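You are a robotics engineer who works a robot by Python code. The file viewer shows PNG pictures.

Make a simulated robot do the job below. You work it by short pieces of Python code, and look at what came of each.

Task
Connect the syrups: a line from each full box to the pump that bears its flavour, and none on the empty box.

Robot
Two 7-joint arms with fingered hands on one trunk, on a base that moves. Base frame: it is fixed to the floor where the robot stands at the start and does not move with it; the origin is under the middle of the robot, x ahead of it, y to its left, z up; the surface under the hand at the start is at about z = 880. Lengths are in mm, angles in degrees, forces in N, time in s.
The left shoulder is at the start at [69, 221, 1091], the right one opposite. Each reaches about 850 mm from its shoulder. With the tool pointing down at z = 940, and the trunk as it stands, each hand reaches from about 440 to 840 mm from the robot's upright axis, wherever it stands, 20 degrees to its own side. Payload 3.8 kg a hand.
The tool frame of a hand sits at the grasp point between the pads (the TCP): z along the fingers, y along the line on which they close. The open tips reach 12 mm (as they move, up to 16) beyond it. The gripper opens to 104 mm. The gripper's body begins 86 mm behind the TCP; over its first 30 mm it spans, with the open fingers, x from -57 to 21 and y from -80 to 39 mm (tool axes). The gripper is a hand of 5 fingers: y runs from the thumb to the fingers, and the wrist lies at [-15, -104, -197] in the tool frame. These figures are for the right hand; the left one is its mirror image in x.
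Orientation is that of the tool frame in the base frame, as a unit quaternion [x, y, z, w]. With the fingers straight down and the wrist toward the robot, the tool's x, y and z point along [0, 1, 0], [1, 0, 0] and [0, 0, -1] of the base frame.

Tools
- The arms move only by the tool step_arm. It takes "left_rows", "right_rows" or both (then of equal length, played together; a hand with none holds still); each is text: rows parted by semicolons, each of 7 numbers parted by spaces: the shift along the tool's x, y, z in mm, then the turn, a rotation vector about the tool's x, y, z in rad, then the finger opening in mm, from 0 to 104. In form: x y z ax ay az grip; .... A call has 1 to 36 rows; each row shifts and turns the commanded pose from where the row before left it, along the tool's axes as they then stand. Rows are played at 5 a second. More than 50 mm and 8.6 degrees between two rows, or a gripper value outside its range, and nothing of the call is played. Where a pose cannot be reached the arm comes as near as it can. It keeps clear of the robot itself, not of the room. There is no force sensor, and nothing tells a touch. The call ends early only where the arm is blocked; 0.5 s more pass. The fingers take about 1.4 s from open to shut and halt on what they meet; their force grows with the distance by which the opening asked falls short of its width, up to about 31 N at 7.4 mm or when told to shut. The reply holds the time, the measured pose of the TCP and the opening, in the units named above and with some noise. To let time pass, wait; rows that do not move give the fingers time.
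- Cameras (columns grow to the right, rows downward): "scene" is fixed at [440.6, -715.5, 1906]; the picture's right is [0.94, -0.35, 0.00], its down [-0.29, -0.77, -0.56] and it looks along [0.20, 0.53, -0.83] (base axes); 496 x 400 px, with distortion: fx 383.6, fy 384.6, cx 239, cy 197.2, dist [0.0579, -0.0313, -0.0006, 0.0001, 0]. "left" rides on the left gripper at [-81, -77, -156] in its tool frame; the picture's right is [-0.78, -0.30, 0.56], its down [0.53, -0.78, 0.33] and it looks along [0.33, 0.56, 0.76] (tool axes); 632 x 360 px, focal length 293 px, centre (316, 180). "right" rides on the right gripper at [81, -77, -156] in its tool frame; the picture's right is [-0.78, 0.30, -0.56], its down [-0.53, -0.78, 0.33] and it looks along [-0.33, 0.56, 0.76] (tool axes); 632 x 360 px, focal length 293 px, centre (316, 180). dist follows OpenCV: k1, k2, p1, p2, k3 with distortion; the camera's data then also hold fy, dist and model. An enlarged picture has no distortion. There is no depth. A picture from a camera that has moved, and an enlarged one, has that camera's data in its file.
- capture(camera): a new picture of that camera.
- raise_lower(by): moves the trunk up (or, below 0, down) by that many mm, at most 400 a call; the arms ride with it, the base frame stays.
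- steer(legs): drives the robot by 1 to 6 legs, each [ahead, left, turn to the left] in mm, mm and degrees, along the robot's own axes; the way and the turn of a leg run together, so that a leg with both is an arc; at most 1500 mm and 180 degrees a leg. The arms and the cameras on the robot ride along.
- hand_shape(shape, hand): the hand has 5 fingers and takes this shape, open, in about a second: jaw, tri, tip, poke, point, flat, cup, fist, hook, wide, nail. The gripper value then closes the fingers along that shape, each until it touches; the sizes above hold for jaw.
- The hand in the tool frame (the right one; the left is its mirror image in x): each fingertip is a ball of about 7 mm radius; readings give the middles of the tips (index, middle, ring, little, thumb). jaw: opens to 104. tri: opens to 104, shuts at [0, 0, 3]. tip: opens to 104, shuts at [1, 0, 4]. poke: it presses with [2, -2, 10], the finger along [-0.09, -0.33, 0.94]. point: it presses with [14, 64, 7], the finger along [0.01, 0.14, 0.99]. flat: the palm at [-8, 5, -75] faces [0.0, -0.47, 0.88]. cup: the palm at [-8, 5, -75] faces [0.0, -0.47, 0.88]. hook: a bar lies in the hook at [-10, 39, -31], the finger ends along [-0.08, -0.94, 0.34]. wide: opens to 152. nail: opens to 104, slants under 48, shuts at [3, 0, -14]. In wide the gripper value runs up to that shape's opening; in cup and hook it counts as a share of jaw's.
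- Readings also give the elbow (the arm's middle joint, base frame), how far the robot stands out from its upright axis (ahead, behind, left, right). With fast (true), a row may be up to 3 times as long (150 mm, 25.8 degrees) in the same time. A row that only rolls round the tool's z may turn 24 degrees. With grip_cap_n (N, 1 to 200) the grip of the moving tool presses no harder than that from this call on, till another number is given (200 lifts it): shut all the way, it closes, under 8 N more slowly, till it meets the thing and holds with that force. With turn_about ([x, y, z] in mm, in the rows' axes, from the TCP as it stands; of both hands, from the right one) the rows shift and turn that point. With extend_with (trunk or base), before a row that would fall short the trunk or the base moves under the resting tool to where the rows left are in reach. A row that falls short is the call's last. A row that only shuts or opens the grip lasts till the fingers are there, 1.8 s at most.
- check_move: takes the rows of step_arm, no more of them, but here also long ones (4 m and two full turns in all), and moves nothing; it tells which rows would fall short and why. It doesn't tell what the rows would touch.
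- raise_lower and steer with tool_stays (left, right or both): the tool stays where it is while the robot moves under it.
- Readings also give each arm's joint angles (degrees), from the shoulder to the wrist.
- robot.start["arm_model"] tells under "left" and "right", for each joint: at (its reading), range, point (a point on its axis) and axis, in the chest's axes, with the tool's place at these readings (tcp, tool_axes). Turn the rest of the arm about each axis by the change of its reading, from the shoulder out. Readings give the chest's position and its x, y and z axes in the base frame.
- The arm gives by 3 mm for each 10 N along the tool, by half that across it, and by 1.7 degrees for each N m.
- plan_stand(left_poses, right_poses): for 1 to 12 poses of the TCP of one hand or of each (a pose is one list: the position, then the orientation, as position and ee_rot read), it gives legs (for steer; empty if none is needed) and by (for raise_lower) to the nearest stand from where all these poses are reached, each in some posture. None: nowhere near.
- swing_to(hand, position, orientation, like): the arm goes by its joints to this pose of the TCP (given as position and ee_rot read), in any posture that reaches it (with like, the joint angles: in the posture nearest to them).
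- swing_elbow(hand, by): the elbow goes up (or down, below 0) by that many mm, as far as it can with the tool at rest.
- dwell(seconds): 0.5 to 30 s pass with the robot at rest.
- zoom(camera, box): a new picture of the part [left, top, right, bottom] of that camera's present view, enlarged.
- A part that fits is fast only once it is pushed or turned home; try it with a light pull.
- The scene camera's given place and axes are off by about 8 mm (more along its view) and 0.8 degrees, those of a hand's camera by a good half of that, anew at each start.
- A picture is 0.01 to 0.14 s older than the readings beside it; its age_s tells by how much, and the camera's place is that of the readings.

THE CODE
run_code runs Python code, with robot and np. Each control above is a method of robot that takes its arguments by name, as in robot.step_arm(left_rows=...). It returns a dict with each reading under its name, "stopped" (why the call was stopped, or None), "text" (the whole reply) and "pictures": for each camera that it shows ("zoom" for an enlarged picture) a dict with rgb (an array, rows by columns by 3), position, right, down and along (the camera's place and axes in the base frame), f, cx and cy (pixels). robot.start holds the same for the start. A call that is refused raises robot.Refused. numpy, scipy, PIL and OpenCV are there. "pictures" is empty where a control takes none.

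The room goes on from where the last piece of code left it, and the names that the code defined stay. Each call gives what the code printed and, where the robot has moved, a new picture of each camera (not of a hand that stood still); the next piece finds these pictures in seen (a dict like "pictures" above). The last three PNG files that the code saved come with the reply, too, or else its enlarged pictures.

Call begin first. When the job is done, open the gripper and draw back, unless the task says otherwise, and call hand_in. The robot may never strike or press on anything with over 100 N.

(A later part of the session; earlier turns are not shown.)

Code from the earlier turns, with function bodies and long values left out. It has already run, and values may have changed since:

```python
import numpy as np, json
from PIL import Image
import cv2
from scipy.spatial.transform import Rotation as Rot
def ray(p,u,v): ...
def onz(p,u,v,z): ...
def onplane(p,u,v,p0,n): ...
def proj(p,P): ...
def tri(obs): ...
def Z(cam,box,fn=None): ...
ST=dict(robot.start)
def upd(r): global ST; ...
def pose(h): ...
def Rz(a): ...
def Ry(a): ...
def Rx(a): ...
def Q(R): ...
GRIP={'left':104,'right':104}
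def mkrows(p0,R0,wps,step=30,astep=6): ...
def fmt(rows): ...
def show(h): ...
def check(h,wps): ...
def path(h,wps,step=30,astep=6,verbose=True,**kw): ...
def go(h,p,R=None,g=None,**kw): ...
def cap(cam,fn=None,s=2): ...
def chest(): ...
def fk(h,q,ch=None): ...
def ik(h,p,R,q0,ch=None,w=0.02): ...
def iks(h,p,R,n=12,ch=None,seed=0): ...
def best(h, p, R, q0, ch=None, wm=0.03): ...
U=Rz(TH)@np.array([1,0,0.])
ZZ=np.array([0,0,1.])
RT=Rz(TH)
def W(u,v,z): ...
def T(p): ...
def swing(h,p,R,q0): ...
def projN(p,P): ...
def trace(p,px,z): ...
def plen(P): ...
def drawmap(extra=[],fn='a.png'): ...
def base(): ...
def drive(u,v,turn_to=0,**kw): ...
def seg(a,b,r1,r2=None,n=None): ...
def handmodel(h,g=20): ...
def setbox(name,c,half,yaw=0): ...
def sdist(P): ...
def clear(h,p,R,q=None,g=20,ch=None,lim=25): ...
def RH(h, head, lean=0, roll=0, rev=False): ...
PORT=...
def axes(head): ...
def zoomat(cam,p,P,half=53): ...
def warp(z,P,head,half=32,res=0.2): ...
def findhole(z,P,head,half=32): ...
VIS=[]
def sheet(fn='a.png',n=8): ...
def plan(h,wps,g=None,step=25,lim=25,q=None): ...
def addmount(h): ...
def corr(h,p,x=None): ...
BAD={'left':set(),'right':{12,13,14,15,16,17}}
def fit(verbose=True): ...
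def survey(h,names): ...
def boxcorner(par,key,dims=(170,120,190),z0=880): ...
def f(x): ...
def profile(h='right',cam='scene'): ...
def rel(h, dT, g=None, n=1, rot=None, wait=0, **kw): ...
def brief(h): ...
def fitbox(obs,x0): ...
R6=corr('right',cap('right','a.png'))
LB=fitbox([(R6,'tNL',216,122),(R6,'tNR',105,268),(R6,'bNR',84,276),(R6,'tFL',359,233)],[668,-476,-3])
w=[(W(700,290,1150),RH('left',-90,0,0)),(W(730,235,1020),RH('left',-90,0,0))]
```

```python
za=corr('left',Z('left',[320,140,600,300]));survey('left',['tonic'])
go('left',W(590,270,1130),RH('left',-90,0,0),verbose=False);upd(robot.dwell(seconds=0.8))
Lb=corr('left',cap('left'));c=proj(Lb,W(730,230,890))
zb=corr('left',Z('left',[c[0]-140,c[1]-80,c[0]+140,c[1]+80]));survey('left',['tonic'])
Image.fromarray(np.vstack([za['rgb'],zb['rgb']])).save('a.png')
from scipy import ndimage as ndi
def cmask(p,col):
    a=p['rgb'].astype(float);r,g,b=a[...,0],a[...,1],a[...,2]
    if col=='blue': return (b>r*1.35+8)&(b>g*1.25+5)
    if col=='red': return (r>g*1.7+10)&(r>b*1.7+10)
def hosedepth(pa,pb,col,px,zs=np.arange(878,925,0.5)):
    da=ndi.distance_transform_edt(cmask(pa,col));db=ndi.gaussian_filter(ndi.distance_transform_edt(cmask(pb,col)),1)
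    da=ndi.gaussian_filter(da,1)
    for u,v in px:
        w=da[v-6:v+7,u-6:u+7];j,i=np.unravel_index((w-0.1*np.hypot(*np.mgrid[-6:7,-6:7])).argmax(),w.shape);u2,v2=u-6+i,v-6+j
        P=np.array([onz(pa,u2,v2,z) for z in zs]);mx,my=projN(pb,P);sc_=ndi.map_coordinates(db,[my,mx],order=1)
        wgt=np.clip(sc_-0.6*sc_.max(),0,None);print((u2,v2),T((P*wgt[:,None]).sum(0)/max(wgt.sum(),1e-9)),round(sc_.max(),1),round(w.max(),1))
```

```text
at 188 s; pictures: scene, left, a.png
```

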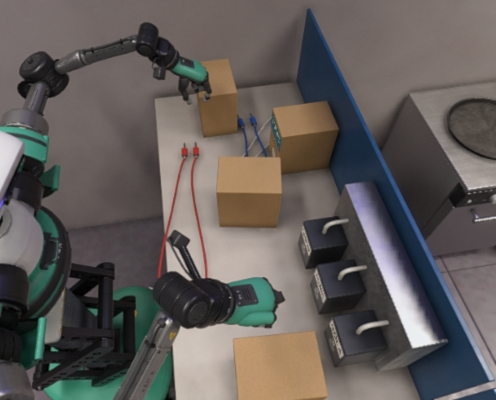

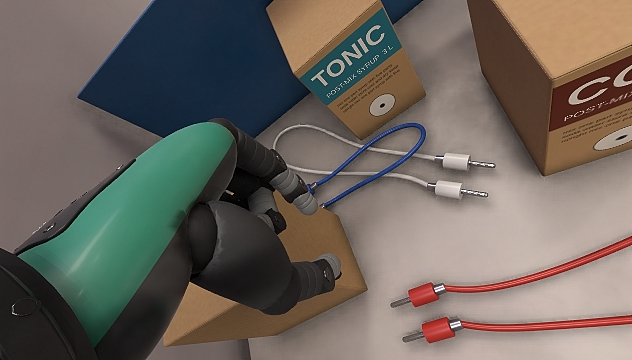

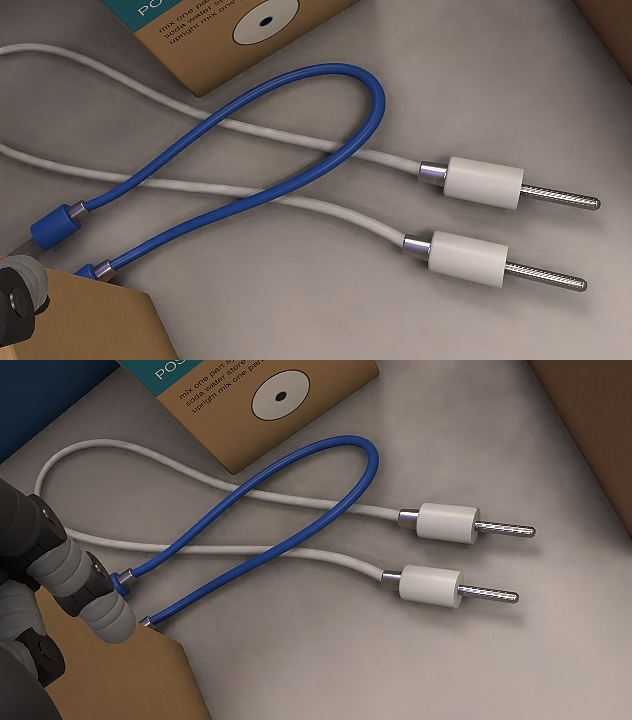

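```python
hosedepth(za,zb,'blue',[(130,256),(170,234),(210,216),(260,198),(300,179),(335,158),(365,131),(355,72),(310,69),(250,96),(200,130),(120,190)])
for n,a,b in[('tip1',(598,204),(534,532-360)),('tip2',(584,286),(517,597-360)),('fer1',(421,171),(400,517-360)),('fer2',(405,242),(383,576-360))]:
    X,e=tri([(za,*a),(zb,*b)]);print(n,T(X),e)
X,e=tri([(za,197,97),(zb,235,473-360)]);print('tonic bNL',T(X),e)
for a in[(200,185),(235,190),(300,198),(340,210),(260,133),(300,143),(370,158)]: print('white',T(onz(za,*a,887)))
```

```text
(np.int64(130), np.int64(256)) [749.5 349.5 881.8] 3.9 4.8
(np.int64(170), np.int64(234)) [750.3 318.8 880.1] 4.0 4.8
(np.int64(212), np.int64(216)) [747.1 288.8 881.9] 4.3 5.0
(np.int64(260), np.int64(198)) [741.8 257.3 885.7] 4.4 5.2
(np.int64(300), np.int64(180)) [739.1 232.  889.2] 4.5 5.7
(np.int64(336), np.int64(158)) [740.  208.7 891. ] 4.5 6.1
(np.int64(363), np.int64(134)) [744.4 189.5 892.3] 4.6 6.3
(np.int64(355), np.int64(72)) [782.7 171.6 881.6] 3.3 5.2
(np.int64(310), np.int64(71)) [798.5 191.4 880.1] 3.9 4.8
(np.int64(249), np.int64(96)) [804.1 230.1 882.3] 4.0 4.7
(np.int64(200), np.int64(129)) [800.7 267.5 884.7] 4.2 4.9
(np.int64(120), np.int64(190)) [792.1 335.4 884.5] 4.0 4.6
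tip1 [664.3 125.8 886.1] [0.9, 0.9]
tip2 [635.6 153.5 889.7] [0.5, 0.5]
fer1 [712.4 178.4 891.1] [1.0, 1.0]
fer2 [684.2 205.7 891.5] [0.9, 0.9]
tonic bNL [828.  259.5 871.8] [0.4, 0.4]
white [766.6 285.1 887. ]
white [753.  267.6 887. ]
white [730.5 237.6 887. ]
white [714.4 222.9 887. ]
white [776.9 236.6 887. ]
white [759.2 220.4 887. ]
white [732.2 193.8 887. ]
at 188 s; pictures: none, as the robot has not moved
```

```python
setbox('table',(726,0,828),(284,2000,50));setbox('empty',(657,434,977),(63,89,95))
Rp=RH('left',-55,20,0)
w=[(W(690,215,1120),Rp,22),(W(748,184,1020),Rp),(W(748,184,940),Rp)]
plan('left',w+[(W(748,184,892),Rp)],g=22,lim=40);print(check('left',w))
```

```text
wp [ 690.  215. 1120.] q [ 86.  72. -63.  98.  66. -74.  66.] e 0.0 elb [ 263.  326. 1195.]
 wp [ 748.  184. 1020.] q [ 79.  62. -69.  88.  57. -63.  71.] e 0.0 elb [ 307.  300. 1165.]
 wp [748. 184. 940.] q [ 72.  61. -72.  87.  52. -54.  75.] e 0.0 elb [ 305.  298. 1143.]
 wp [748. 184. 892.] q [ 68.  59. -74.  83.  48. -49.  78.] e 0.0 elb [ 307.  292. 1128.]
 near: {'tonic': (31, ('hand', [-9.0, 39.0, -22.0]), [748.0, 184.0, 1020.0]), 'cola': (10, ('hand', [-85.0, -84.0, -165.0]), [748.0, 184.0, 892.0]), 'table': (0, ('hand', [9.0, 17.0, 4.0]), [748.0, 184.0, 892.0])}
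every row is in reach
left fingertips at the last pose, as now bent (base frame): [[791.0, 45.0, 936.0], [757.0, 58.0, 981.0], [747.0, 73.0, 983.0], [741.0, 86.0, 986.0], [750.0, 27.0, 937.0]]
at 188 s; pictures: scene
```

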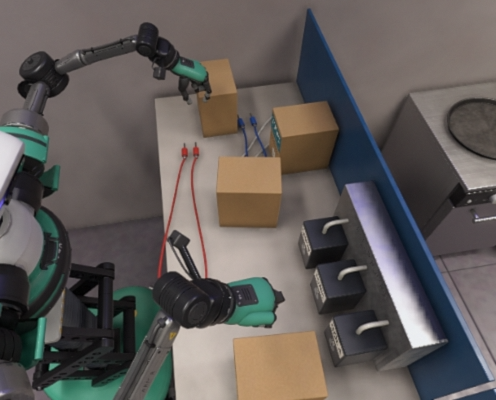

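```python
Rp=RH('left',-60,26,0)
w=[(W(690,215,1120),Rp,22),(W(748,184,1020),Rp),(W(748,184,940),Rp)]
plan('left',w+[(W(748,184,892),Rp)],g=22,lim=40)
path('left',w);upd(robot.dwell(seconds=0.8));brief('left');print(ST['left_fingertips'])
def fine(h,p,R,tol=0.8,n=3,g=None):
    # trim to an absolute pose, using averaged readings
    for i in range(n):
        pm,Rm=avg(h);e=p-pm;rv=Rot.from_matrix(R@Rm.T).as_rotvec()
        if np.linalg.norm(e)<tol and np.degrees(np.linalg.norm(rv))<0.4: break
        rel(h,T(e),rot=np.degrees(RT.T@rv),n=max(1,int(np.linalg.norm(e)/10)+1),wait=2,g=g)
    return pm,Rm
def avg(h,n=3):
    ps=[];qs=[]
    for i in range(n):
        upd(robot.dwell(seconds=0.5));p,R=pose(h);ps.append(p);qs.append(R)
    return np.mean(ps,0),Rot.from_matrix(qs).mean().as_matrix()
pm,Rm=fine('left',W(748,184,940),Rp);print(T(pm))
Lc=corr('left',cap('left'));c=proj(Lc,W(748,184,905))
zc=corr('left',Z('left',[c[0]-105,c[1]-60,c[0]+105,c[1]+60]))
def mark(z,pts,fn='a.png',s=2):
    im=cv2.resize(z['rgb'],None,fx=s,fy=s,interpolation=cv2.INTER_CUBIC)
    for P,col in pts:
        c=(proj(z,P)+0.5)*s-0.5;cv2.drawMarker(im,(int(round(c[0])),int(round(c[1]))),col,cv2.MARKER_CROSS,12,1)
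    if fn: Image.fromarray(im).save(fn)
    return im
def tips(h):
    p,R=pose(h);return [p+R@np.array(t) for t in ST[h+'_fingertips']]
tp=tips('left')
mark(zc,[(tp[0],(0,255,0)),(tp[4],(0,255,0)),(tp[0]-48*ZZ,(255,255,0)),(tp[4]-48*ZZ,(255,255,0))]+[(W(*x),(255,0,0)) for x in[(739.1,232,889.2),(740,208.7,891),(744.4,189.5,892.3)]]);
```

```text
wp [ 690.  215. 1120.] q [ 84.  76. -63.  97.  74. -66.  61.] e 0.0 elb [ 246.  333. 1195.]
 wp [ 748.  184. 1020.] q [ 77.  65. -68.  88.  65. -54.  65.] e 0.0 elb [ 292.  309. 1165.]
 wp [748. 184. 940.] q [ 70.  64. -72.  86.  59. -45.  69.] e 0.0 elb [ 292.  306. 1144.]
 wp [748. 184. 892.] q [ 66.  62. -73.  82.  56. -39.  70.] e 0.0 elb [ 295.  300. 1129.]
 near: {'tonic': (30, ('hand', [-9.0, 39.0, -22.0]), [748.0, 184.0, 1020.0]), 'table': (-1, ('hand', [9.0, 17.0, 4.0]), [748.0, 184.0, 892.0]), 'cola': (29, ('hand', [-85.0, -84.0, -165.0]), [748.0, 184.0, 892.0])}
err [ 2.6 -2.7  2.1] 0.3
left p [771.9  36.5 942.1] x [-0.3, 0.85, -0.43] y [0.94, 0.33, -0.0] z [0.14, -0.41, -0.9] w 21.7 elb [346.8, 243.6, 1145.9] q [72.6, 63.4, -74.0, 85.5, 59.9, -44.8, 69.1] t 191.1
left [750.6 181.8 942. ] w 21.7 t 191.9
[[-0.1, 17.2, 3.9], [8.9, -4.2, -48.1], [24.7, -6.2, -55.1], [36.1, -7.6, -62.3], [-0.5, -18.7, 3.0]]
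[748.4 184.1 939.2]
at 199 s; pictures: scene, left, a.png
```

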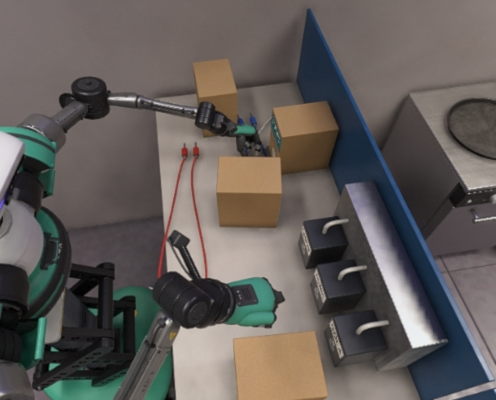

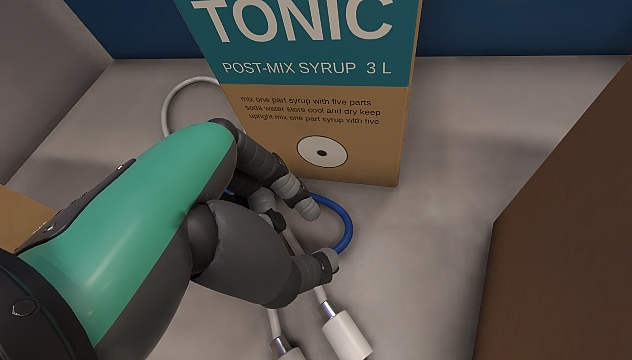

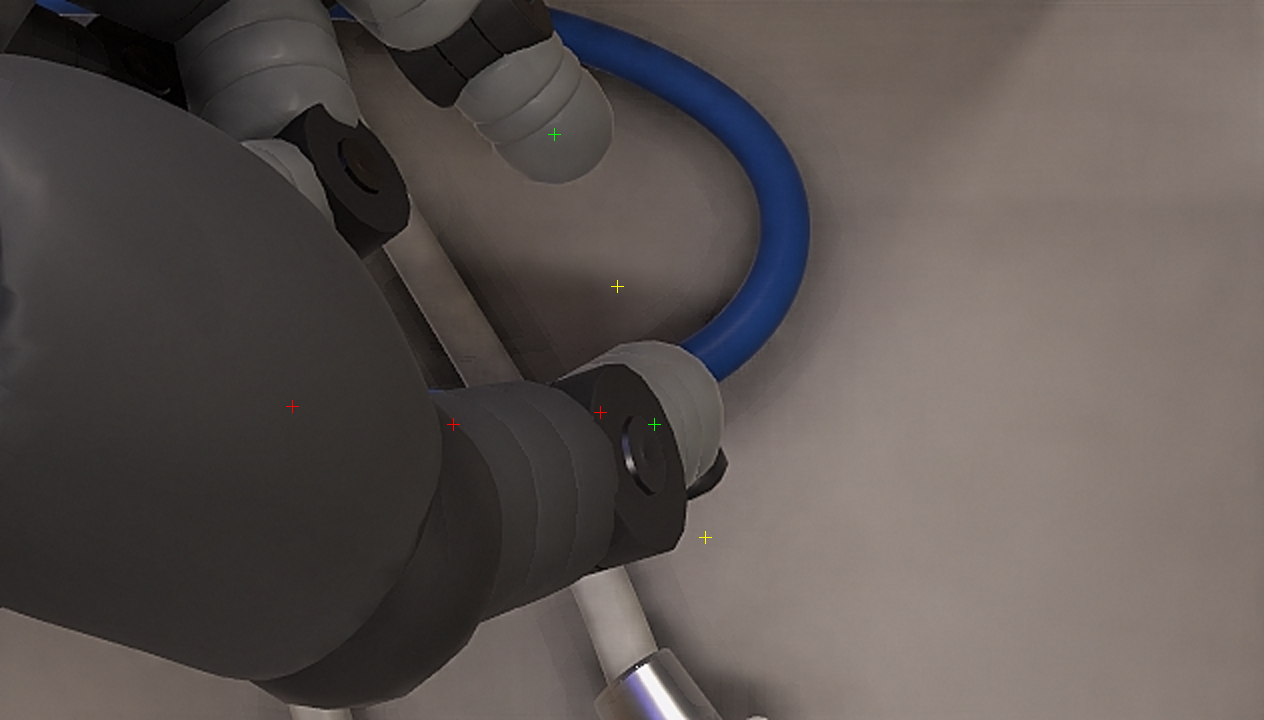

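```python
rel('left',[2,-3,-40],n=5,wait=2)
pm,_=avg('left',2);print(T(pm));zc_=pm[2]
for k in range(7):
    rel('left',[0,0,-2],wait=1);zc_-=2;pm,_=avg('left',2);print(round(zc_,1),T(pm))
    if pm[2]-zc_>1.6: break
Lc=corr('left',cap('left'));zc=corr('left',Z('left',[260,170,420,280],'a.png'))
```

```text
[750.1 181.3 898.7]
896.8 [749.2 180.6 898.1]
894.8 [749.5 181.4 895.5]
892.8 [748.5 181.7 893.1]
890.8 [747.9 182.5 892.6]
at 208 s; pictures: scene, left, a.png
```

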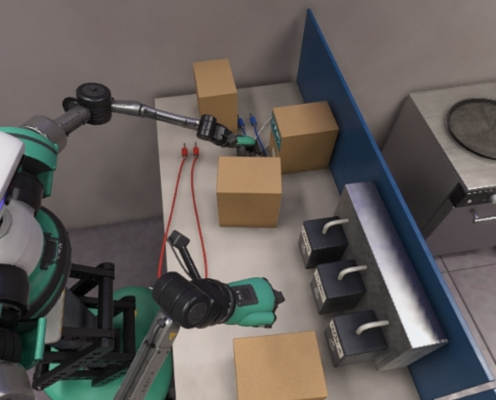

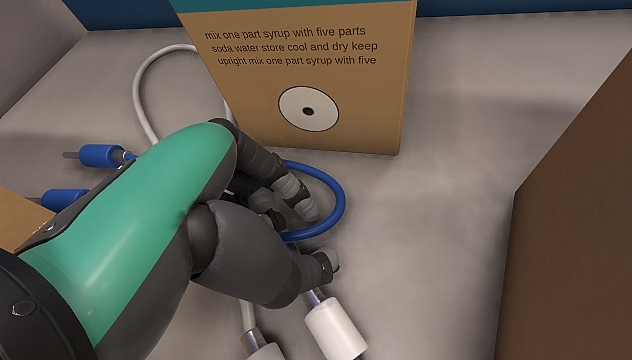

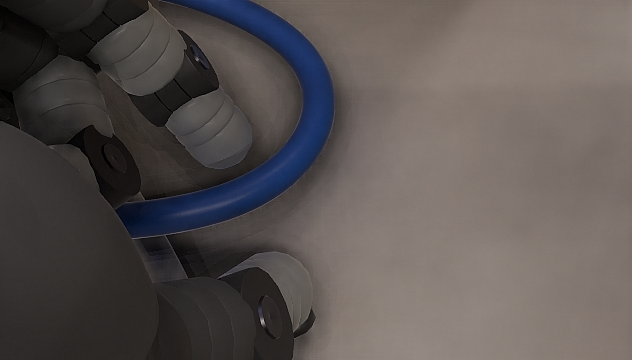

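```python
rel('left',[0,0,2.5],wait=1)
upd(robot.step_arm(left_rows='0 0 0 0 0 0 0; 0 0 0 0 0 0 0; 0 0 0 0 0 0 0',grip_cap_n=15));GRIP['left']=0
brief('left');print(ST['left_fingertips'])
rel('left',[0,0,40],n=5,wait=2);brief('left')
zc=corr('left',Z('left',[260,170,420,280],'a.png'))
```

```text
left [747.4 182.2 894.3] w 0.1 t 210.3
[[-0.9, 6.8, 4.9], [9.3, -4.0, -51.0], [25.4, -7.6, -58.4], [35.0, -8.3, -65.3], [0.0, -9.1, 3.4]]
left [749.  181.4 935.4] w 0.1 t 211.9
at 212 s; pictures: scene, left, a.png
```

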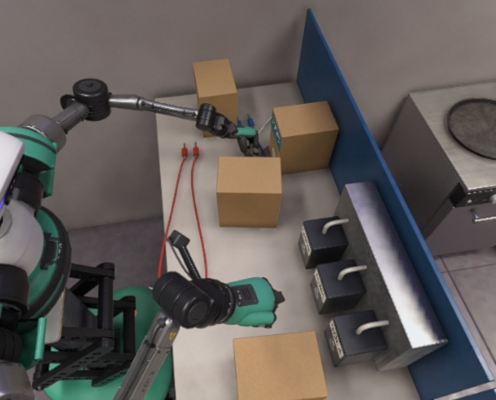

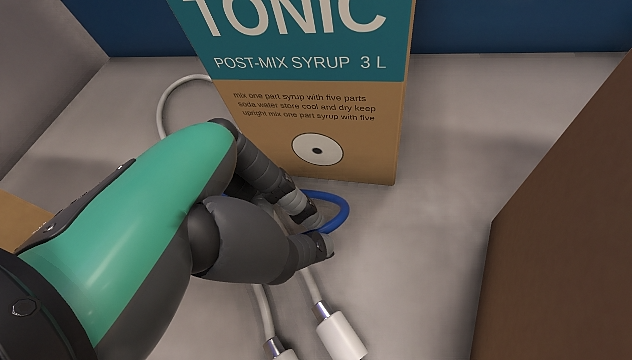

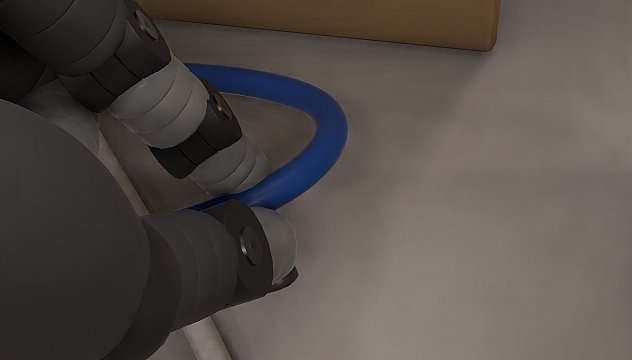

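```python
R1_=RH('left',-50,26,0)
w=[(W(752,215,1000),Rp),(W(765,275,1070),R1_),(W(770,320,1130),R1_),(W(770,330,1200),R1_),(W(760,300,1280),R1_)]
plan('left',w,g=5,lim=40);print(check('left',w))
path('left',w[:3],step=15)
z=Z('scene',[190,50,310,190],'a.png')
```

```text
wp [ 752.  215. 1000.] q [ 76.  66. -69.  83.  68. -50.  60.] e 0.0 elb [ 288.  311. 1161.]
 wp [ 765.  275. 1070.] q [ 84.  64. -67.  76.  66. -60.  61.] e 0.0 elb [ 298.  308. 1181.]
 wp [ 770.  320. 1130.] q [ 91.  61. -64.  63.  70. -65.  49.] e 0.0 elb [ 314.  298. 1200.]
 wp [ 770.  330. 1200.] q [101.  55. -63.  53.  69. -73.  43.] e 0.0 elb [ 333.  281. 1231.]
 wp [ 760.  300. 1280.] q [111.  49. -63.  49.  67. -82.  44.] e 0.0 elb [ 346.  262. 1268.]
 near: {'tonic': (30, ('hand', [-9.0, 30.0, -22.0]), [756.0, 235.0, 1023.0]), 'empty': (21, ('hand', [46.0, 15.0, -72.0]), [761.0, 255.0, 1047.0])}
every row is in reach
left fingertips at the last pose, as now bent (base frame): [[811.0, 153.0, 1274.0], [785.0, 181.0, 1327.0], [775.0, 195.0, 1325.0], [767.0, 207.0, 1326.0], [796.0, 147.0, 1275.0]]
err [-0.   3.4 -1.7] 0.2
left p [ 816.6  172.  1128.3] x [-0.44, 0.78, -0.44] y [0.87, 0.49, -0.0] z [0.21, -0.39, -0.9] w 0.1 elb [365.0, 234.7, 1203.3] q [91.6, 61.4, -65.5, 63.3, 71.5, -64.7, 48.8] t 216.6
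at 217 s; pictures: scene, left, a.png
```

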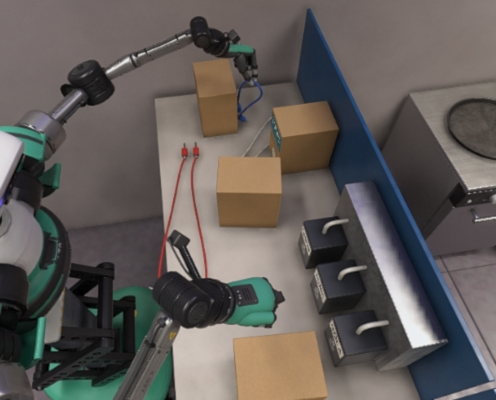

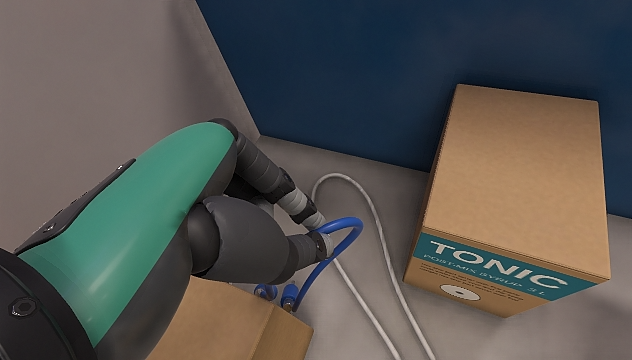

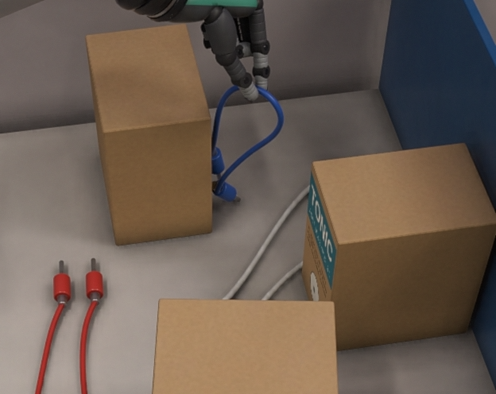

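```python
go('right',W(560,-560,1250),RH('right',110,0,0),verbose=False)
R2_=RH('left',-70,15,0)
w=[(W(775,320,1200),R1_),(W(765,270,1270),R1_),(W(690,210,1300),R2_),(W(550,160,1300),R2_),(W(540,-20,1300),R2_),(W(560,-170,1300),R2_),(W(670,-250,1260),R2_)]
plan('left',w,g=5,lim=40);print(check('left',w))
path('left',w[:3],step=15)
z=Z('scene',[150,0,330,200],'a.png')
```

```text
wp [ 775.  320. 1200.] q [101.  55. -65.  54.  70. -72.  44.] e 0.0 elb [ 336.  278. 1233.]
 wp [ 765.  270. 1270.] q [109.  51. -65.  56.  67. -81.  50.] e 0.0 elb [ 345.  264. 1261.]
 wp [ 690.  210. 1300.] q [112.  55. -63.  71.  75. -94.  37.] e 0.0 elb [ 326.  279. 1269.]
 wp [ 550.  160. 1300.] q [ 113.   72.  -58.  106.   86. -103.   56.] e 0.0 elb [ 250.  326. 1249.]
 wp [ 540.  -20. 1300.] q [ 117.   49.  -62.  112.   85. -108.   84.] e 0.0 elb [ 338.  259. 1293.]
 wp [ 560. -170. 1300.] q [ 121.   23.  -69.   98.   79. -108.   95.] e 0.0 elb [ 395.  143. 1332.]
 wp [ 670. -250. 1260.] q [118.   4. -77.  68.  70. -95.  86.] e 0.0 elb [ 417.   49. 1320.]
 near: {}
every row is in reach
left fingertips at the last pose, as now bent (base frame): [[618.0, -375.0, 1256.0], [605.0, -351.0, 1315.0], [601.0, -334.0, 1317.0], [598.0, -321.0, 1320.0], [602.0, -377.0, 1257.0]]
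err [ 0.3 -1.5 -0.8] 0.2
left p [ 717.6   74.2 1299.2] x [-0.16, 0.95, -0.26] y [0.99, 0.16, -0.0] z [0.04, -0.26, -0.97] w 0.1 elb [375.3, 211.6, 1268.1] q [109.0, 54.2, -59.2, 71.5, 72.6, -94.4, 37.5] t 225.9
at 226 s; pictures: scene, right, left, a.png
```

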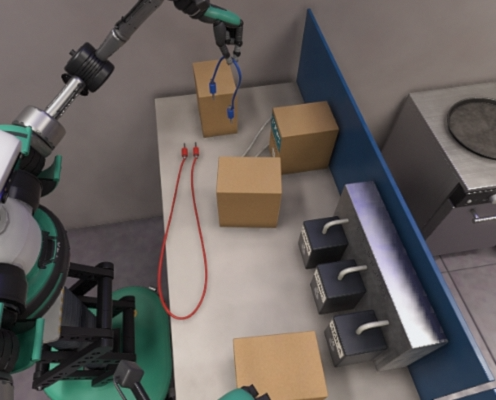

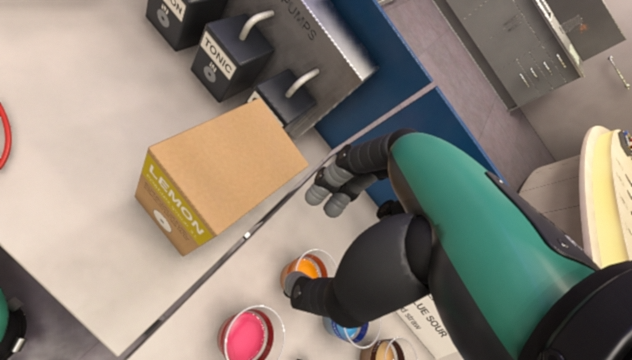

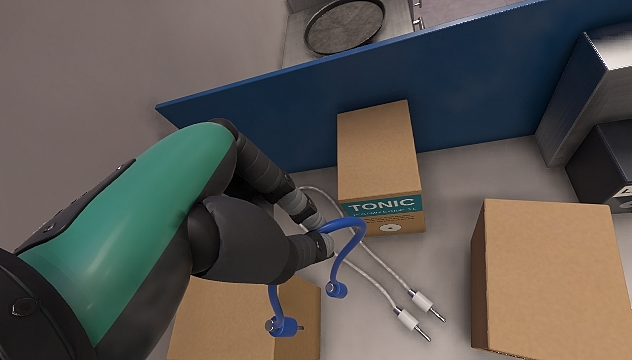

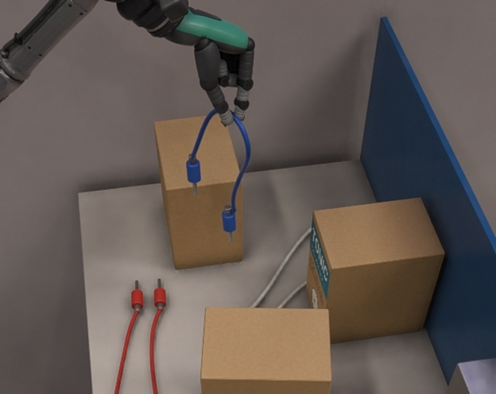

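```python
R3_=RH('left',-10,15,0)
w=[(W(550,160,1310),R2_),(W(540,-20,1310),R2_),(W(570,-170,1310),RH('left',-50,15,0)),(W(730,-290,1260),R3_)]
w2=[(W(735,-295,1215),R3_),(W(700,-250,1175),R3_),(W(650,-190,1100),R3_),(W(595,-130,1005),R3_),(W(555,-90,925),R3_)]
plan('left',w+w2,g=5,lim=40);print(check('left',w+w2))
```

```text
wp [ 550.  160. 1310.] q [ 109.   71.  -53.  105.   85. -105.   55.] e 0.0 elb [ 257.  323. 1252.]
 wp [ 540.  -20. 1310.] q [ 114.   47.  -58.  111.   83. -111.   83.] e 0.0 elb [ 345.  254. 1293.]
 wp [ 570. -170. 1310.] q [ 127.   16.  -76.   89.   80. -115.  111.] e 0.0 elb [ 388.  109. 1365.]
 wp [ 730. -290. 1260.] q [ 122.  -23.  -90.   28.   70. -106.  123.] e 60.7 elb [ 378.  -86. 1322.]
 wp [ 735. -295. 1215.] q [ 117.  -23.  -90.   29.   67. -104.  126.] e 56.6 elb [ 386.  -86. 1303.]
 wp [ 700. -250. 1175.] q [ 114.  -23.  -90.   30.   66. -112.  127.] e 34.8 elb [ 392.  -86. 1288.]
 wp [ 650. -190. 1100.] q [ 110.   -2.  -95.   69.   74. -115.  148.] e 0.0 elb [ 430.   18. 1278.]
 wp [ 595. -130. 1005.] q [ 103.   13. -100.   97.   72. -112.  164.] e 0.0 elb [ 436.   95. 1240.]
 wp [555. -90. 925.] q [  95.   21. -106.  108.   65. -109.  172.] e 0.0 elb [ 430.  133. 1199.]
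 near: {'table': (33, ('hand', [9.0, 8.0, 4.0]), [555.0, -90.0, 925.0])}
left hand would fall short: row 8, 9, 10, 11 (row 8: joint 2 at its end (1 is at the shoulder); short by 7.0 mm and 1.0 degrees; another posture of the arm reaches the last pose; with extend_with the robot looks for a place from which the rows are in reach)
left fingertips at the last pose, as now bent (base frame): [[533.0, -187.0, 921.0], [505.0, -186.0, 980.0], [488.0, -181.0, 981.0], [476.0, -178.0, 984.0], [526.0, -201.0, 921.0]]
at 229 s; pictures: scene
```

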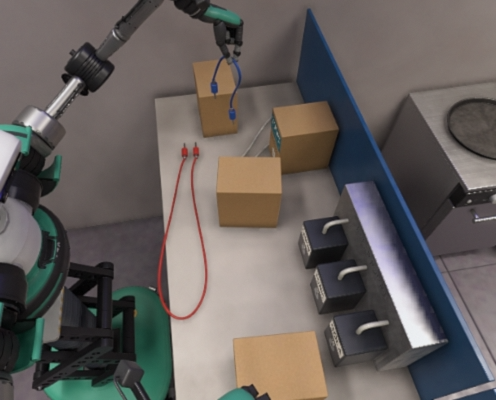

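```python
path('left',[(W(550,170,1310),R2_)],step=15)
drive(114,-365)
show('left');print(T(pose('left')[0]),T(pose('right')[0]))
R3_=RH('left',-15,15,0)
w=[(W(560,-160,1310),RH('left',-50,15,0)),(W(730,-290,1260),R3_)]
w2=[(W(735,-295,1215),R3_),(W(700,-250,1175),R3_),(W(650,-190,1100),R3_),(W(595,-130,1005),R3_),(W(555,-90,925),R3_)]
plan('left',w+w2,g=5,lim=40);print(check('left',w+w2))
```

```text
err [ 0.3 -1.   1.7] 0.6
left p [ 572.5   61.9 1311.7] x [-0.14, 0.96, -0.26] y [0.99, 0.15, 0.01] z [0.05, -0.25, -0.97] w 0.1 elb [313.8, 270.3, 1246.4] q [106.8, 71.0, -50.3, 104.3, 84.0, -105.1, 53.6] t 233.9
base (array([ 117.4, -364.9]), 0.0) None [513.0, 381.0, 564.0, 563.0]
left p [ 535.4 -129.2 1310.2] x [-0.15, 0.96, -0.26] y [0.99, 0.15, 0.0] z [0.04, -0.25, -0.97] w 0.1 elb [275.4, 74.6, 1247.7] q [106.9, 71.0, -50.3, 104.1, 84.0, -105.2, 53.5] t 235.8
[ 550.2  -25.6 1310.2] [ 559.  -757.2 1250.5]
 wp [ 560. -160. 1310.] q [ 122.   51.  -69.  108.   80. -115.   94.] e 0.0 elb [ 325.   69. 1309.]
 wp [ 730. -290. 1260.] q [ 121.   -0.  -90.   44.   66. -112.  112.] e 0.0 elb [ 409. -168. 1333.]
 wp [ 735. -295. 1215.] q [ 117.    2.  -91.   50.   66. -111.  117.] e 0.0 elb [ 419. -156. 1314.]
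 wp [ 700. -250. 1175.] q [ 114.   18.  -90.   76.   67. -113.  127.] e 0.0 elb [ 418.  -74. 1297.]
 wp [ 650. -190. 1100.] q [ 108.   36.  -93.  101.   66. -112.  137.] e 0.0 elb [ 394.    9. 1262.]
 wp [ 595. -130. 1005.] q [ 101.   52.  -99.  119.   58. -106.  144.] e 0.0 elb [ 348.   74. 1222.]
 wp [555. -90. 925.] q [  94.   62. -107.  127.   46.  -99.  148.] e 0.0 elb [ 310.  105. 1194.]
 near: {'table': (33, ('hand', [9.0, 8.0, 4.0]), [555.0, -90.0, 925.0])}
every row is in reach
left fingertips at the last pose, as now bent (base frame): [[533.0, -190.0, 921.0], [505.0, -186.0, 980.0], [489.0, -181.0, 982.0], [477.0, -176.0, 984.0], [525.0, -204.0, 921.0]]
at 236 s; pictures: scene, right, left
```

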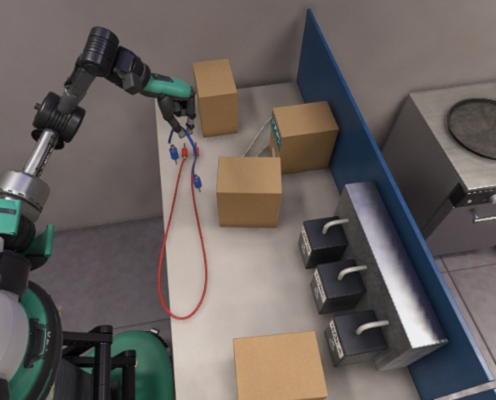

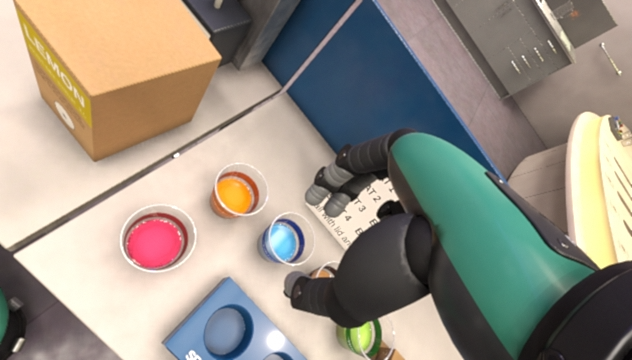

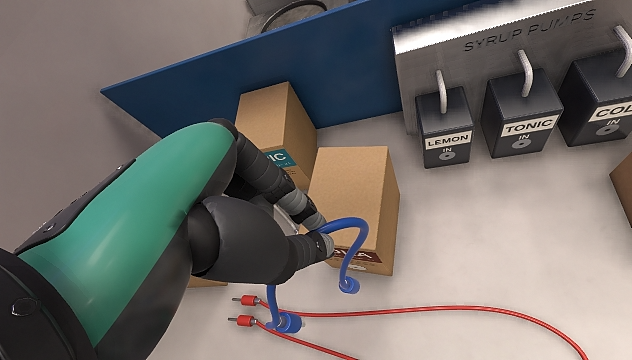

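```python
survey('left',['plemon','ptonic','pcola'])
path('left',w,step=15);upd(robot.dwell(seconds=1.5))
Ld=corr('left',cap('left'));survey('left',['plemon','ptonic'])
zs=Z('scene',[200,170,350,320],'a.png');sheet('b.png')
```

```text
err [ 0.6 -1.   0.2] 0.3
left p [ 662.6 -423.8 1260.2] x [-0.87, 0.42, -0.25] y [0.43, 0.9, 0.0] z [0.23, -0.11, -0.97] w 0.1 elb [356.3, -245.8, 1353.8] q [126.5, -0.6, -103.4, 43.7, 80.8, -107.5, 112.9] t 244.9
at 247 s; pictures: scene, left, a.png, b.png
```

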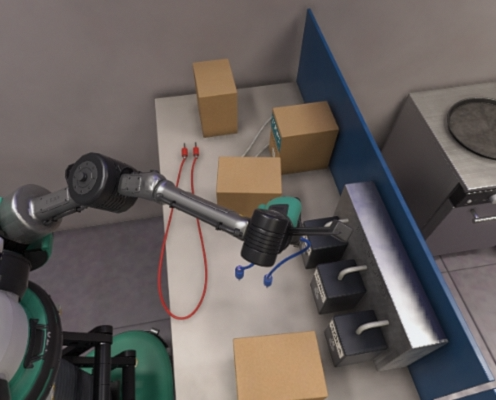

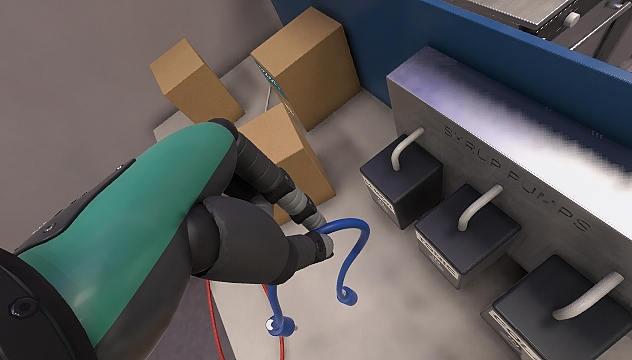

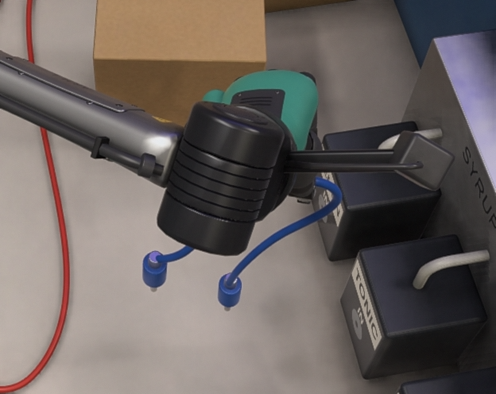

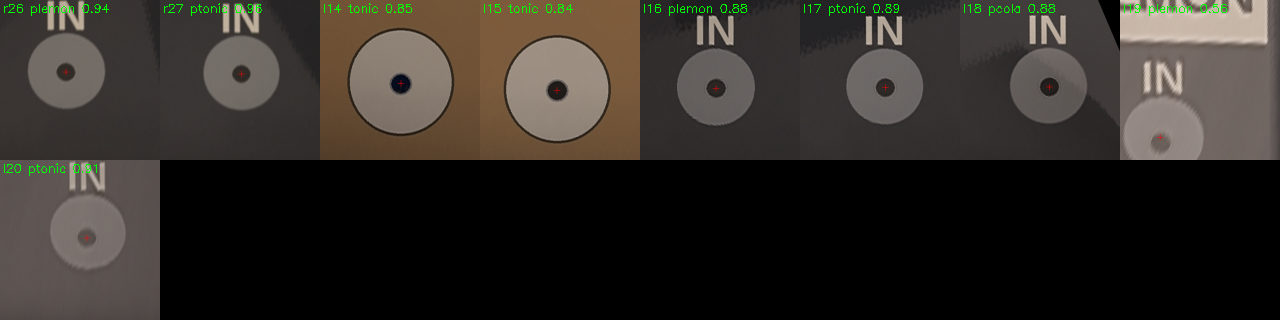

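```python
BAD['left']|={19};fit(False)
X,e=tri([(Ld,347,296),(zs,229,292)]);print('long',T(X),e)
X,e=tri([(Ld,280,326),(zs,154,272)]);print('short',T(X),e)
path('left',w2[:3],step=12)
zs=Z('scene',[180,170,330,320],'a.png')
```

```text
cola [616.4  35.4 922.4] [0.5 0.5 1.5]
lemon [ 606.7 -208.5  925.6] [0.4 0.3 0.9]
pcola [ 824.8 -423.2  925.4] [0.5 0.2 0.9]
plemon [ 826.4 -163.9  925.7] [0.6 0.3 1. ]
ptonic [ 825.  -293.6  926.2] [0.4 0.3 0.8]
tonic [821.1 197.5 926.2] [0.6 0.2 1.1]
L [ 2.1  3.1  3.2  4.1 -2.7  2. ] [0.6 0.7 0.9 1.6 1.2 1. ] R [-1.  -3.8  0.5 -5.6  3.  -0.1] [0.6 0.6 0.6 1.2 1.3 1.7]
long [ 694.5 -279.  1027.2] [3.5, 3.5]
short [ 625.2 -279.6 1104.7] [4.2, 4.2]
err [-0.5 -0.5  0.9] 0.3
left p [ 601.8 -310.  1100.9] x [-0.87, 0.42, -0.26] y [0.44, 0.9, 0.0] z [0.24, -0.11, -0.97] w 0.1 elb [370.9, -74.6, 1317.6] q [123.1, 33.8, -110.2, 101.0, 77.0, -101.0, 140.4] t 253.7
at 254 s; pictures: scene, left, a.png
```

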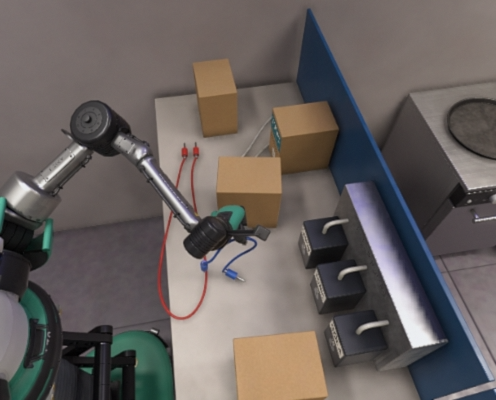

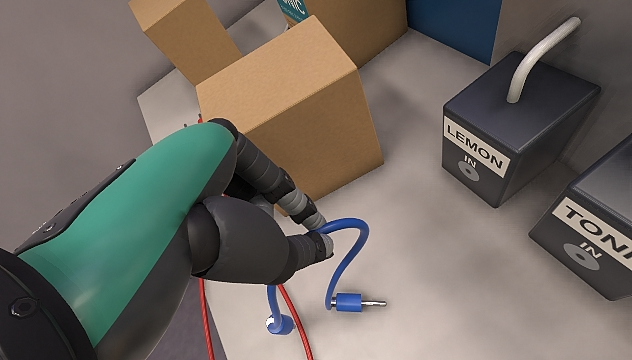

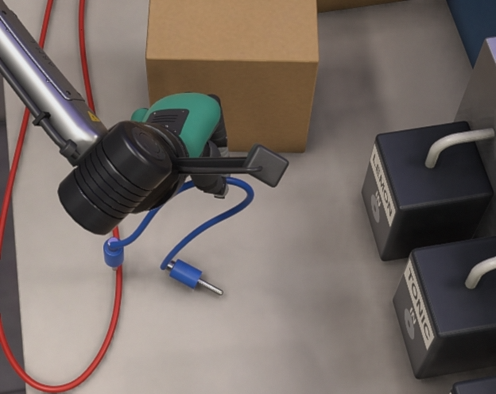

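```python
w=[(W(670,-220,1190),R3_),(W(765,-290,1190),R3_)]
w2=[(W(765,-290,1165),R3_),(W(763,-255,1125),R3_),(W(760,-225,1080),R3_),(W(750,-170,1010),R3_),(W(735,-135,945),R3_)]
plan('left',w+w2,g=25,lim=40);print(check('left',w+w2))
path('left',w,step=12,verbose=False);upd(robot.dwell(seconds=2))
path('left',w2[:4],step=10)
zs=Z('scene',[180,170,330,320],'a.png')
```

```text
wp [ 670. -220. 1190.] q [ 128.   26. -105.   86.   82. -106.  131.] e 0.0 elb [ 381.  -42. 1350.]
 wp [ 765. -290. 1190.] q [ 119.   -2. -107.   41.   79. -100.  115.] e 0.0 elb [ 414. -180. 1319.]
 wp [ 765. -290. 1165.] q [ 118.   -0. -108.   45.   79.  -99.  118.] e 0.0 elb [ 419. -171. 1312.]
 wp [ 763. -255. 1125.] q [ 117.    9. -109.   58.   77.  -96.  123.] e 0.0 elb [ 422. -125. 1305.]
 wp [ 760. -225. 1080.] q [ 114.   15. -112.   66.   75.  -93.  127.] e 0.0 elb [ 423.  -92. 1291.]
 wp [ 750. -170. 1010.] q [ 111.   25. -116.   76.   70.  -86.  132.] e 0.0 elb [ 416.  -44. 1268.]
 wp [ 735. -135.  945.] q [ 107.   30. -120.   81.   65.  -81.  137.] e 0.0 elb [ 409.  -18. 1245.]
 near: {'cola': (32, ('hand', [9.0, 40.0, -22.0]), [735.0, -135.0, 945.0])}
every row is in reach
left fingertips at the last pose, as now bent (base frame): [[701.0, -268.0, 940.0], [673.0, -264.0, 999.0], [657.0, -259.0, 1000.0], [645.0, -254.0, 1003.0], [693.0, -281.0, 940.0]]
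err [-1.2  0.9 -1.1] 0.6
left p [ 703.1 -307.9 1008.9] x [-0.87, 0.42, -0.25] y [0.44, 0.9, -0.01] z [0.22, -0.12, -0.97] w 0.1 elb [402.0, -115.4, 1254.4] q [108.6, 26.2, -111.3, 76.9, 67.7, -89.0, 131.1] t 267.8
at 268 s; pictures: scene, left, a.png
```

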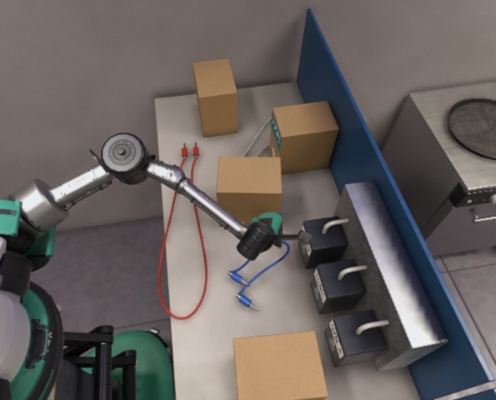

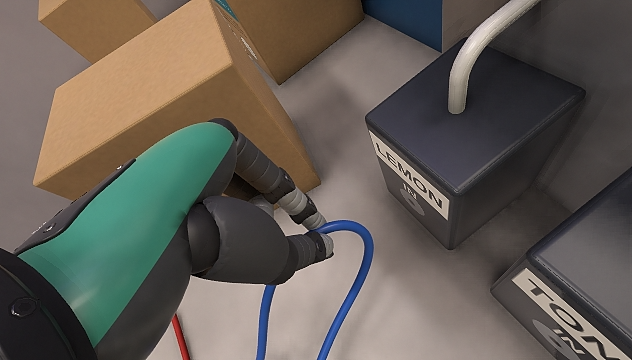

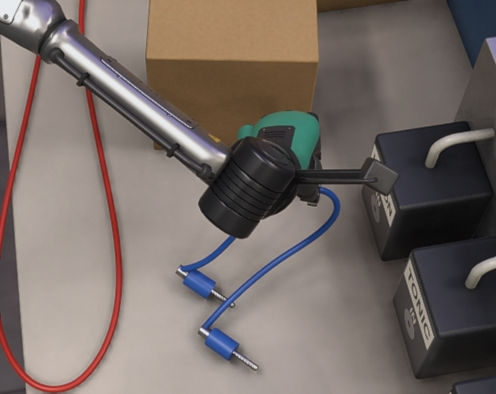

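```python
w=[(W(725,-135,950),R3_),(W(715,-128,912),R3_)]
plan('left',w,g=30,lim=40)
path('left',w,step=10)
upd(robot.step_arm(left_rows='0 0 0 0 0 0 28',grip_cap_n=200));GRIP['left']=28
rel('left',[0,0,60],n=4,wait=1)
zs=Z('scene',[180,190,330,340],'a.png')
```

```text
wp [ 725. -135.  950.] q [ 105.   33. -115.   85.   62.  -84.  137.] e 0.0 elb [ 405.   -5. 1236.]
 wp [ 715. -128.  912.] q [ 102.   34. -117.   86.   60.  -82.  140.] e 0.0 elb [ 404.   -0. 1221.]
 near: {'cola': (26, ('hand', [9.0, 43.0, -22.0]), [715.0, -128.0, 912.0]), 'table': (20, ('hand', [9.0, 21.0, 4.0]), [715.0, -128.0, 912.0])}
err [-1.  -2.1  0. ] 0.3
left p [ 676.9 -263.   912. ] x [-0.87, 0.42, -0.26] y [0.44, 0.9, 0.0] z [0.24, -0.11, -0.97] w 0.1 elb [396.9, -77.8, 1223.4] q [102.0, 33.7, -117.6, 86.4, 59.6, -81.8, 140.5] t 270.8
at 274 s; pictures: scene, left, a.png
```

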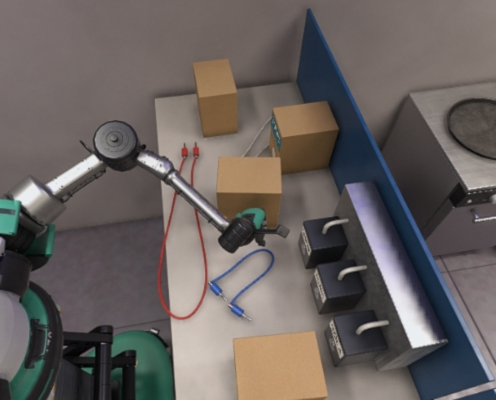

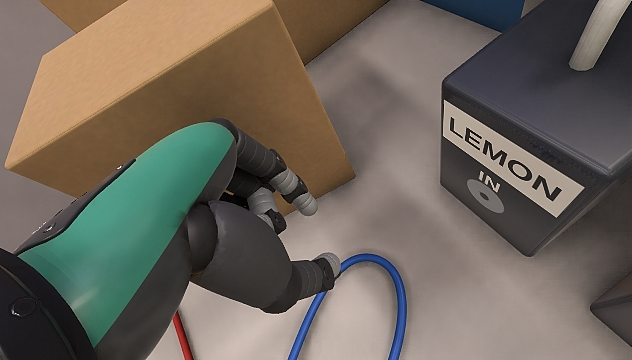

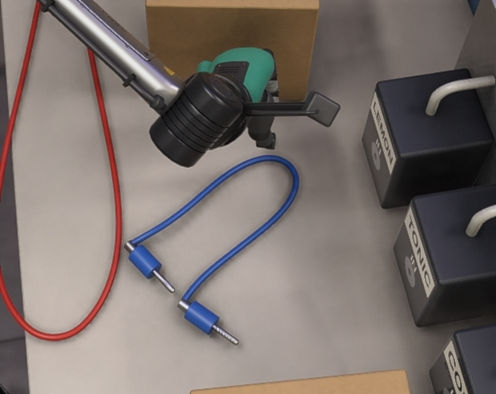

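```python
ZP=892
for n,(u,v) in dict(Atip=(237,342),Afer=(181,303),Btip=(172,291),Bfer=(128,244)).items(): print(n,T(onz(zs,u,v,ZP)))
print('scene bias: plemon',T(onplane(zs,379,163,PORT['plemon'][0],U)))
go('left',W(690,-170,1060),R3_,verbose=False)
upd(robot.hand_shape(shape='tri',hand='left'));GRIP['left']=42
Rg=RH('left',-50,22,0)
w=[(W(630,-270,1100),Rg,42)]
plan('left',w,lim=40);path('left',w);upd(robot.dwell(seconds=0.8))
Le=corr('left',cap('left'));c=proj(Le,W(620,-290,ZP))
za=corr('left',Z('left',[c[0]-105,min(c[1]-60,240),c[0]+105,min(c[1]+60,360)],'a.png'))
```

```text
Atip [ 649.3 -327.5  892. ]
Afer [ 600.8 -279.4  892. ]
Btip [ 593.7 -265.6  892. ]
Bfer [ 555.8 -208.   892. ]
scene bias: plemon [ 826.4 -183.7  940.5]
err [-3.5 -2.3  0.4] 0.3
left p [ 641.9 -299.7 1060.4] x [-0.87, 0.42, -0.26] y [0.44, 0.9, 0.0] z [0.24, -0.11, -0.97] w 30.8 elb [385.4, -76.1, 1286.3] q [115.4, 33.9, -109.0, 94.3, 69.9, -97.6, 136.5] t 275.0
 wp [ 630. -270. 1100.] q [ 120.   42. -104.  117.   66.  -83.  124.] e 0.0 elb [ 364.   32. 1297.]
 near: {}
err [ 2.1  1.1 -0.3] 0.5
left p [ 569.7 -383.2 1099.7] x [-0.46, 0.81, -0.37] y [0.87, 0.49, -0.0] z [0.18, -0.32, -0.93] w 38.3 elb [360.7, -36.1, 1300.2] q [119.3, 41.7, -104.2, 116.3, 65.2, -82.9, 124.2] t 277.7
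at 278 s; pictures: scene, left, a.png
```

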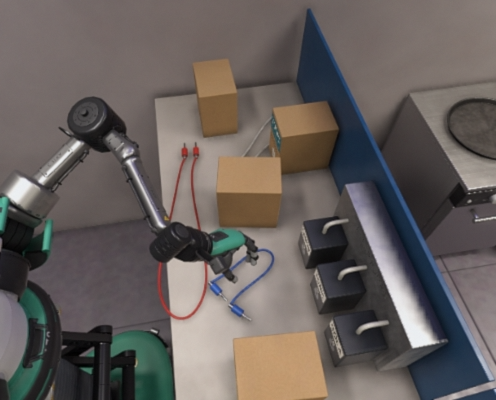

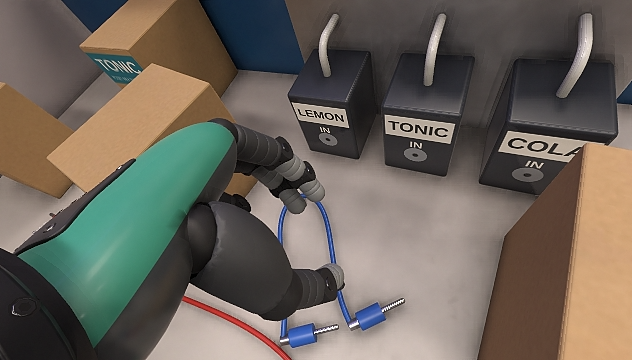

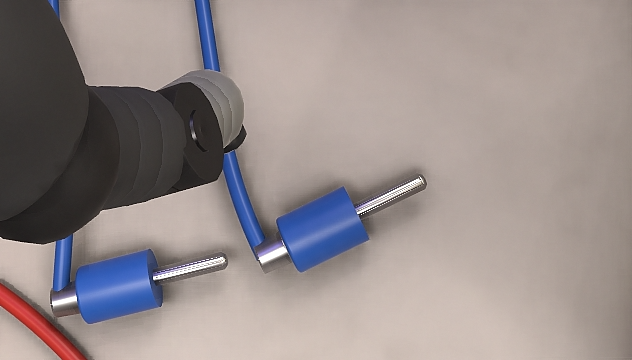

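```python
survey('left',['plemon','ptonic','pcola']);VIS.clear()
pts={n:T(onz(za,u,v,893)) for n,(u,v) in dict(tip=(426,180),fer=(259,260),a=(277,218),b=(344,186),c=(369,240),d=(301,272),tipB=(228,260),ferB=(52,304)).items()}
for n in pts: print(n,pts[n])
print('len',np.linalg.norm(pts['tip']-pts['fer']),'body',np.linalg.norm(pts['a']-pts['b']),np.linalg.norm(pts['c']-pts['d']),'dia',np.linalg.norm(pts['a']-pts['d']),np.linalg.norm(pts['b']-pts['c']))
d=pts['tip']-pts['fer'];hd=np.degrees(np.arctan2(d[1],d[0]));cen=(pts['a']+pts['b']+pts['c']+pts['d'])/4;print(hd,cen,np.linalg.norm(pts['tip']-cen))
Rg=RH('left',hd,20,0)
plan('left',[(W(cen[0],cen[1],960),Rg),(W(cen[0],cen[1],896),Rg)],g=42,lim=40)
for lean,roll in[(20,0),(20,15),(15,0)]:
    Ri=RH('left',0,lean,roll);pi_=W(808,-164,926);q,e=ik('left',pi_,Ri,ST['left_joint angles']);print(lean,roll,q,e,clear('left',pi_,Ri,q,g=20,lim=40))
```

```text
tip [ 644.6 -326.4  893. ]
fer [ 595.  -275.1  893. ]
a [ 611.5 -276.9  893. ]
b [ 631.7 -297.8  893. ]
c [ 616.6 -311.9  893. ]
d [ 596.9 -291.4  893. ]
tipB [ 590.6 -263.9  893. ]
ferB [ 550.4 -203.7  893. ]
len 71.36049462348262 body 29.103526496006108 28.471922474373223 dia 20.534359361274767 20.698637324790234
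-45.89088800239018 [ 614.2 -294.5  893. ] 44.07588580663618
 wp [ 614.2 -294.5  960. ] q [ 106.   33. -113.  116.   51.  -82.  142.] e 0.0 elb [ 404.   -8. 1249.]
 wp [ 614.2 -294.5  896. ] q [ 100.   30. -118.  112.   43.  -79.  147.] e 0.0 elb [ 413.  -19. 1218.]
 near: {'table': (3, ('hand', [9.0, 27.0, 4.0]), [614.0, -295.0, 896.0]), 'lemon': (17, ('hand', [-85.0, -84.0, -165.0]), [614.0, -295.0, 896.0])}
20 0 [  92.1    8.1 -110.    40.7   62.7  -83.   136.1] 0.038087819722818606 {'table': (33, ('hand', [9.0, 16.0, 4.0])), 'ptonic': (36, ('hand', [-0.0, -42.0, -60.0])), 'plemon': (-1, ('hand', [-9.0, 16.0, 4.0]))}
20 15 [  93.    17.3 -104.7   48.2   70.1  -76.7  135.6] 0.025836404559612704 {'table': (29, ('hand', [9.0, 16.0, 4.0])), 'plemon': (-1, ('hand', [-9.0, 16.0, 4.0]))}
15 0 [  90.2    1.9 -108.3   27.4   64.9  -84.   126.2] 0.08484061707987448 {'table': (34, ('hand', [9.0, 16.0, 4.0])), 'ptonic': (33, ('hand', [-0.0, -42.0, -60.0])), 'plemon': (-1, ('hand', [-9.0, 16.0, 4.0]))}
at 278 s; pictures: 369_zoom.png, 370_zoom.png, 371_zoom.png
```

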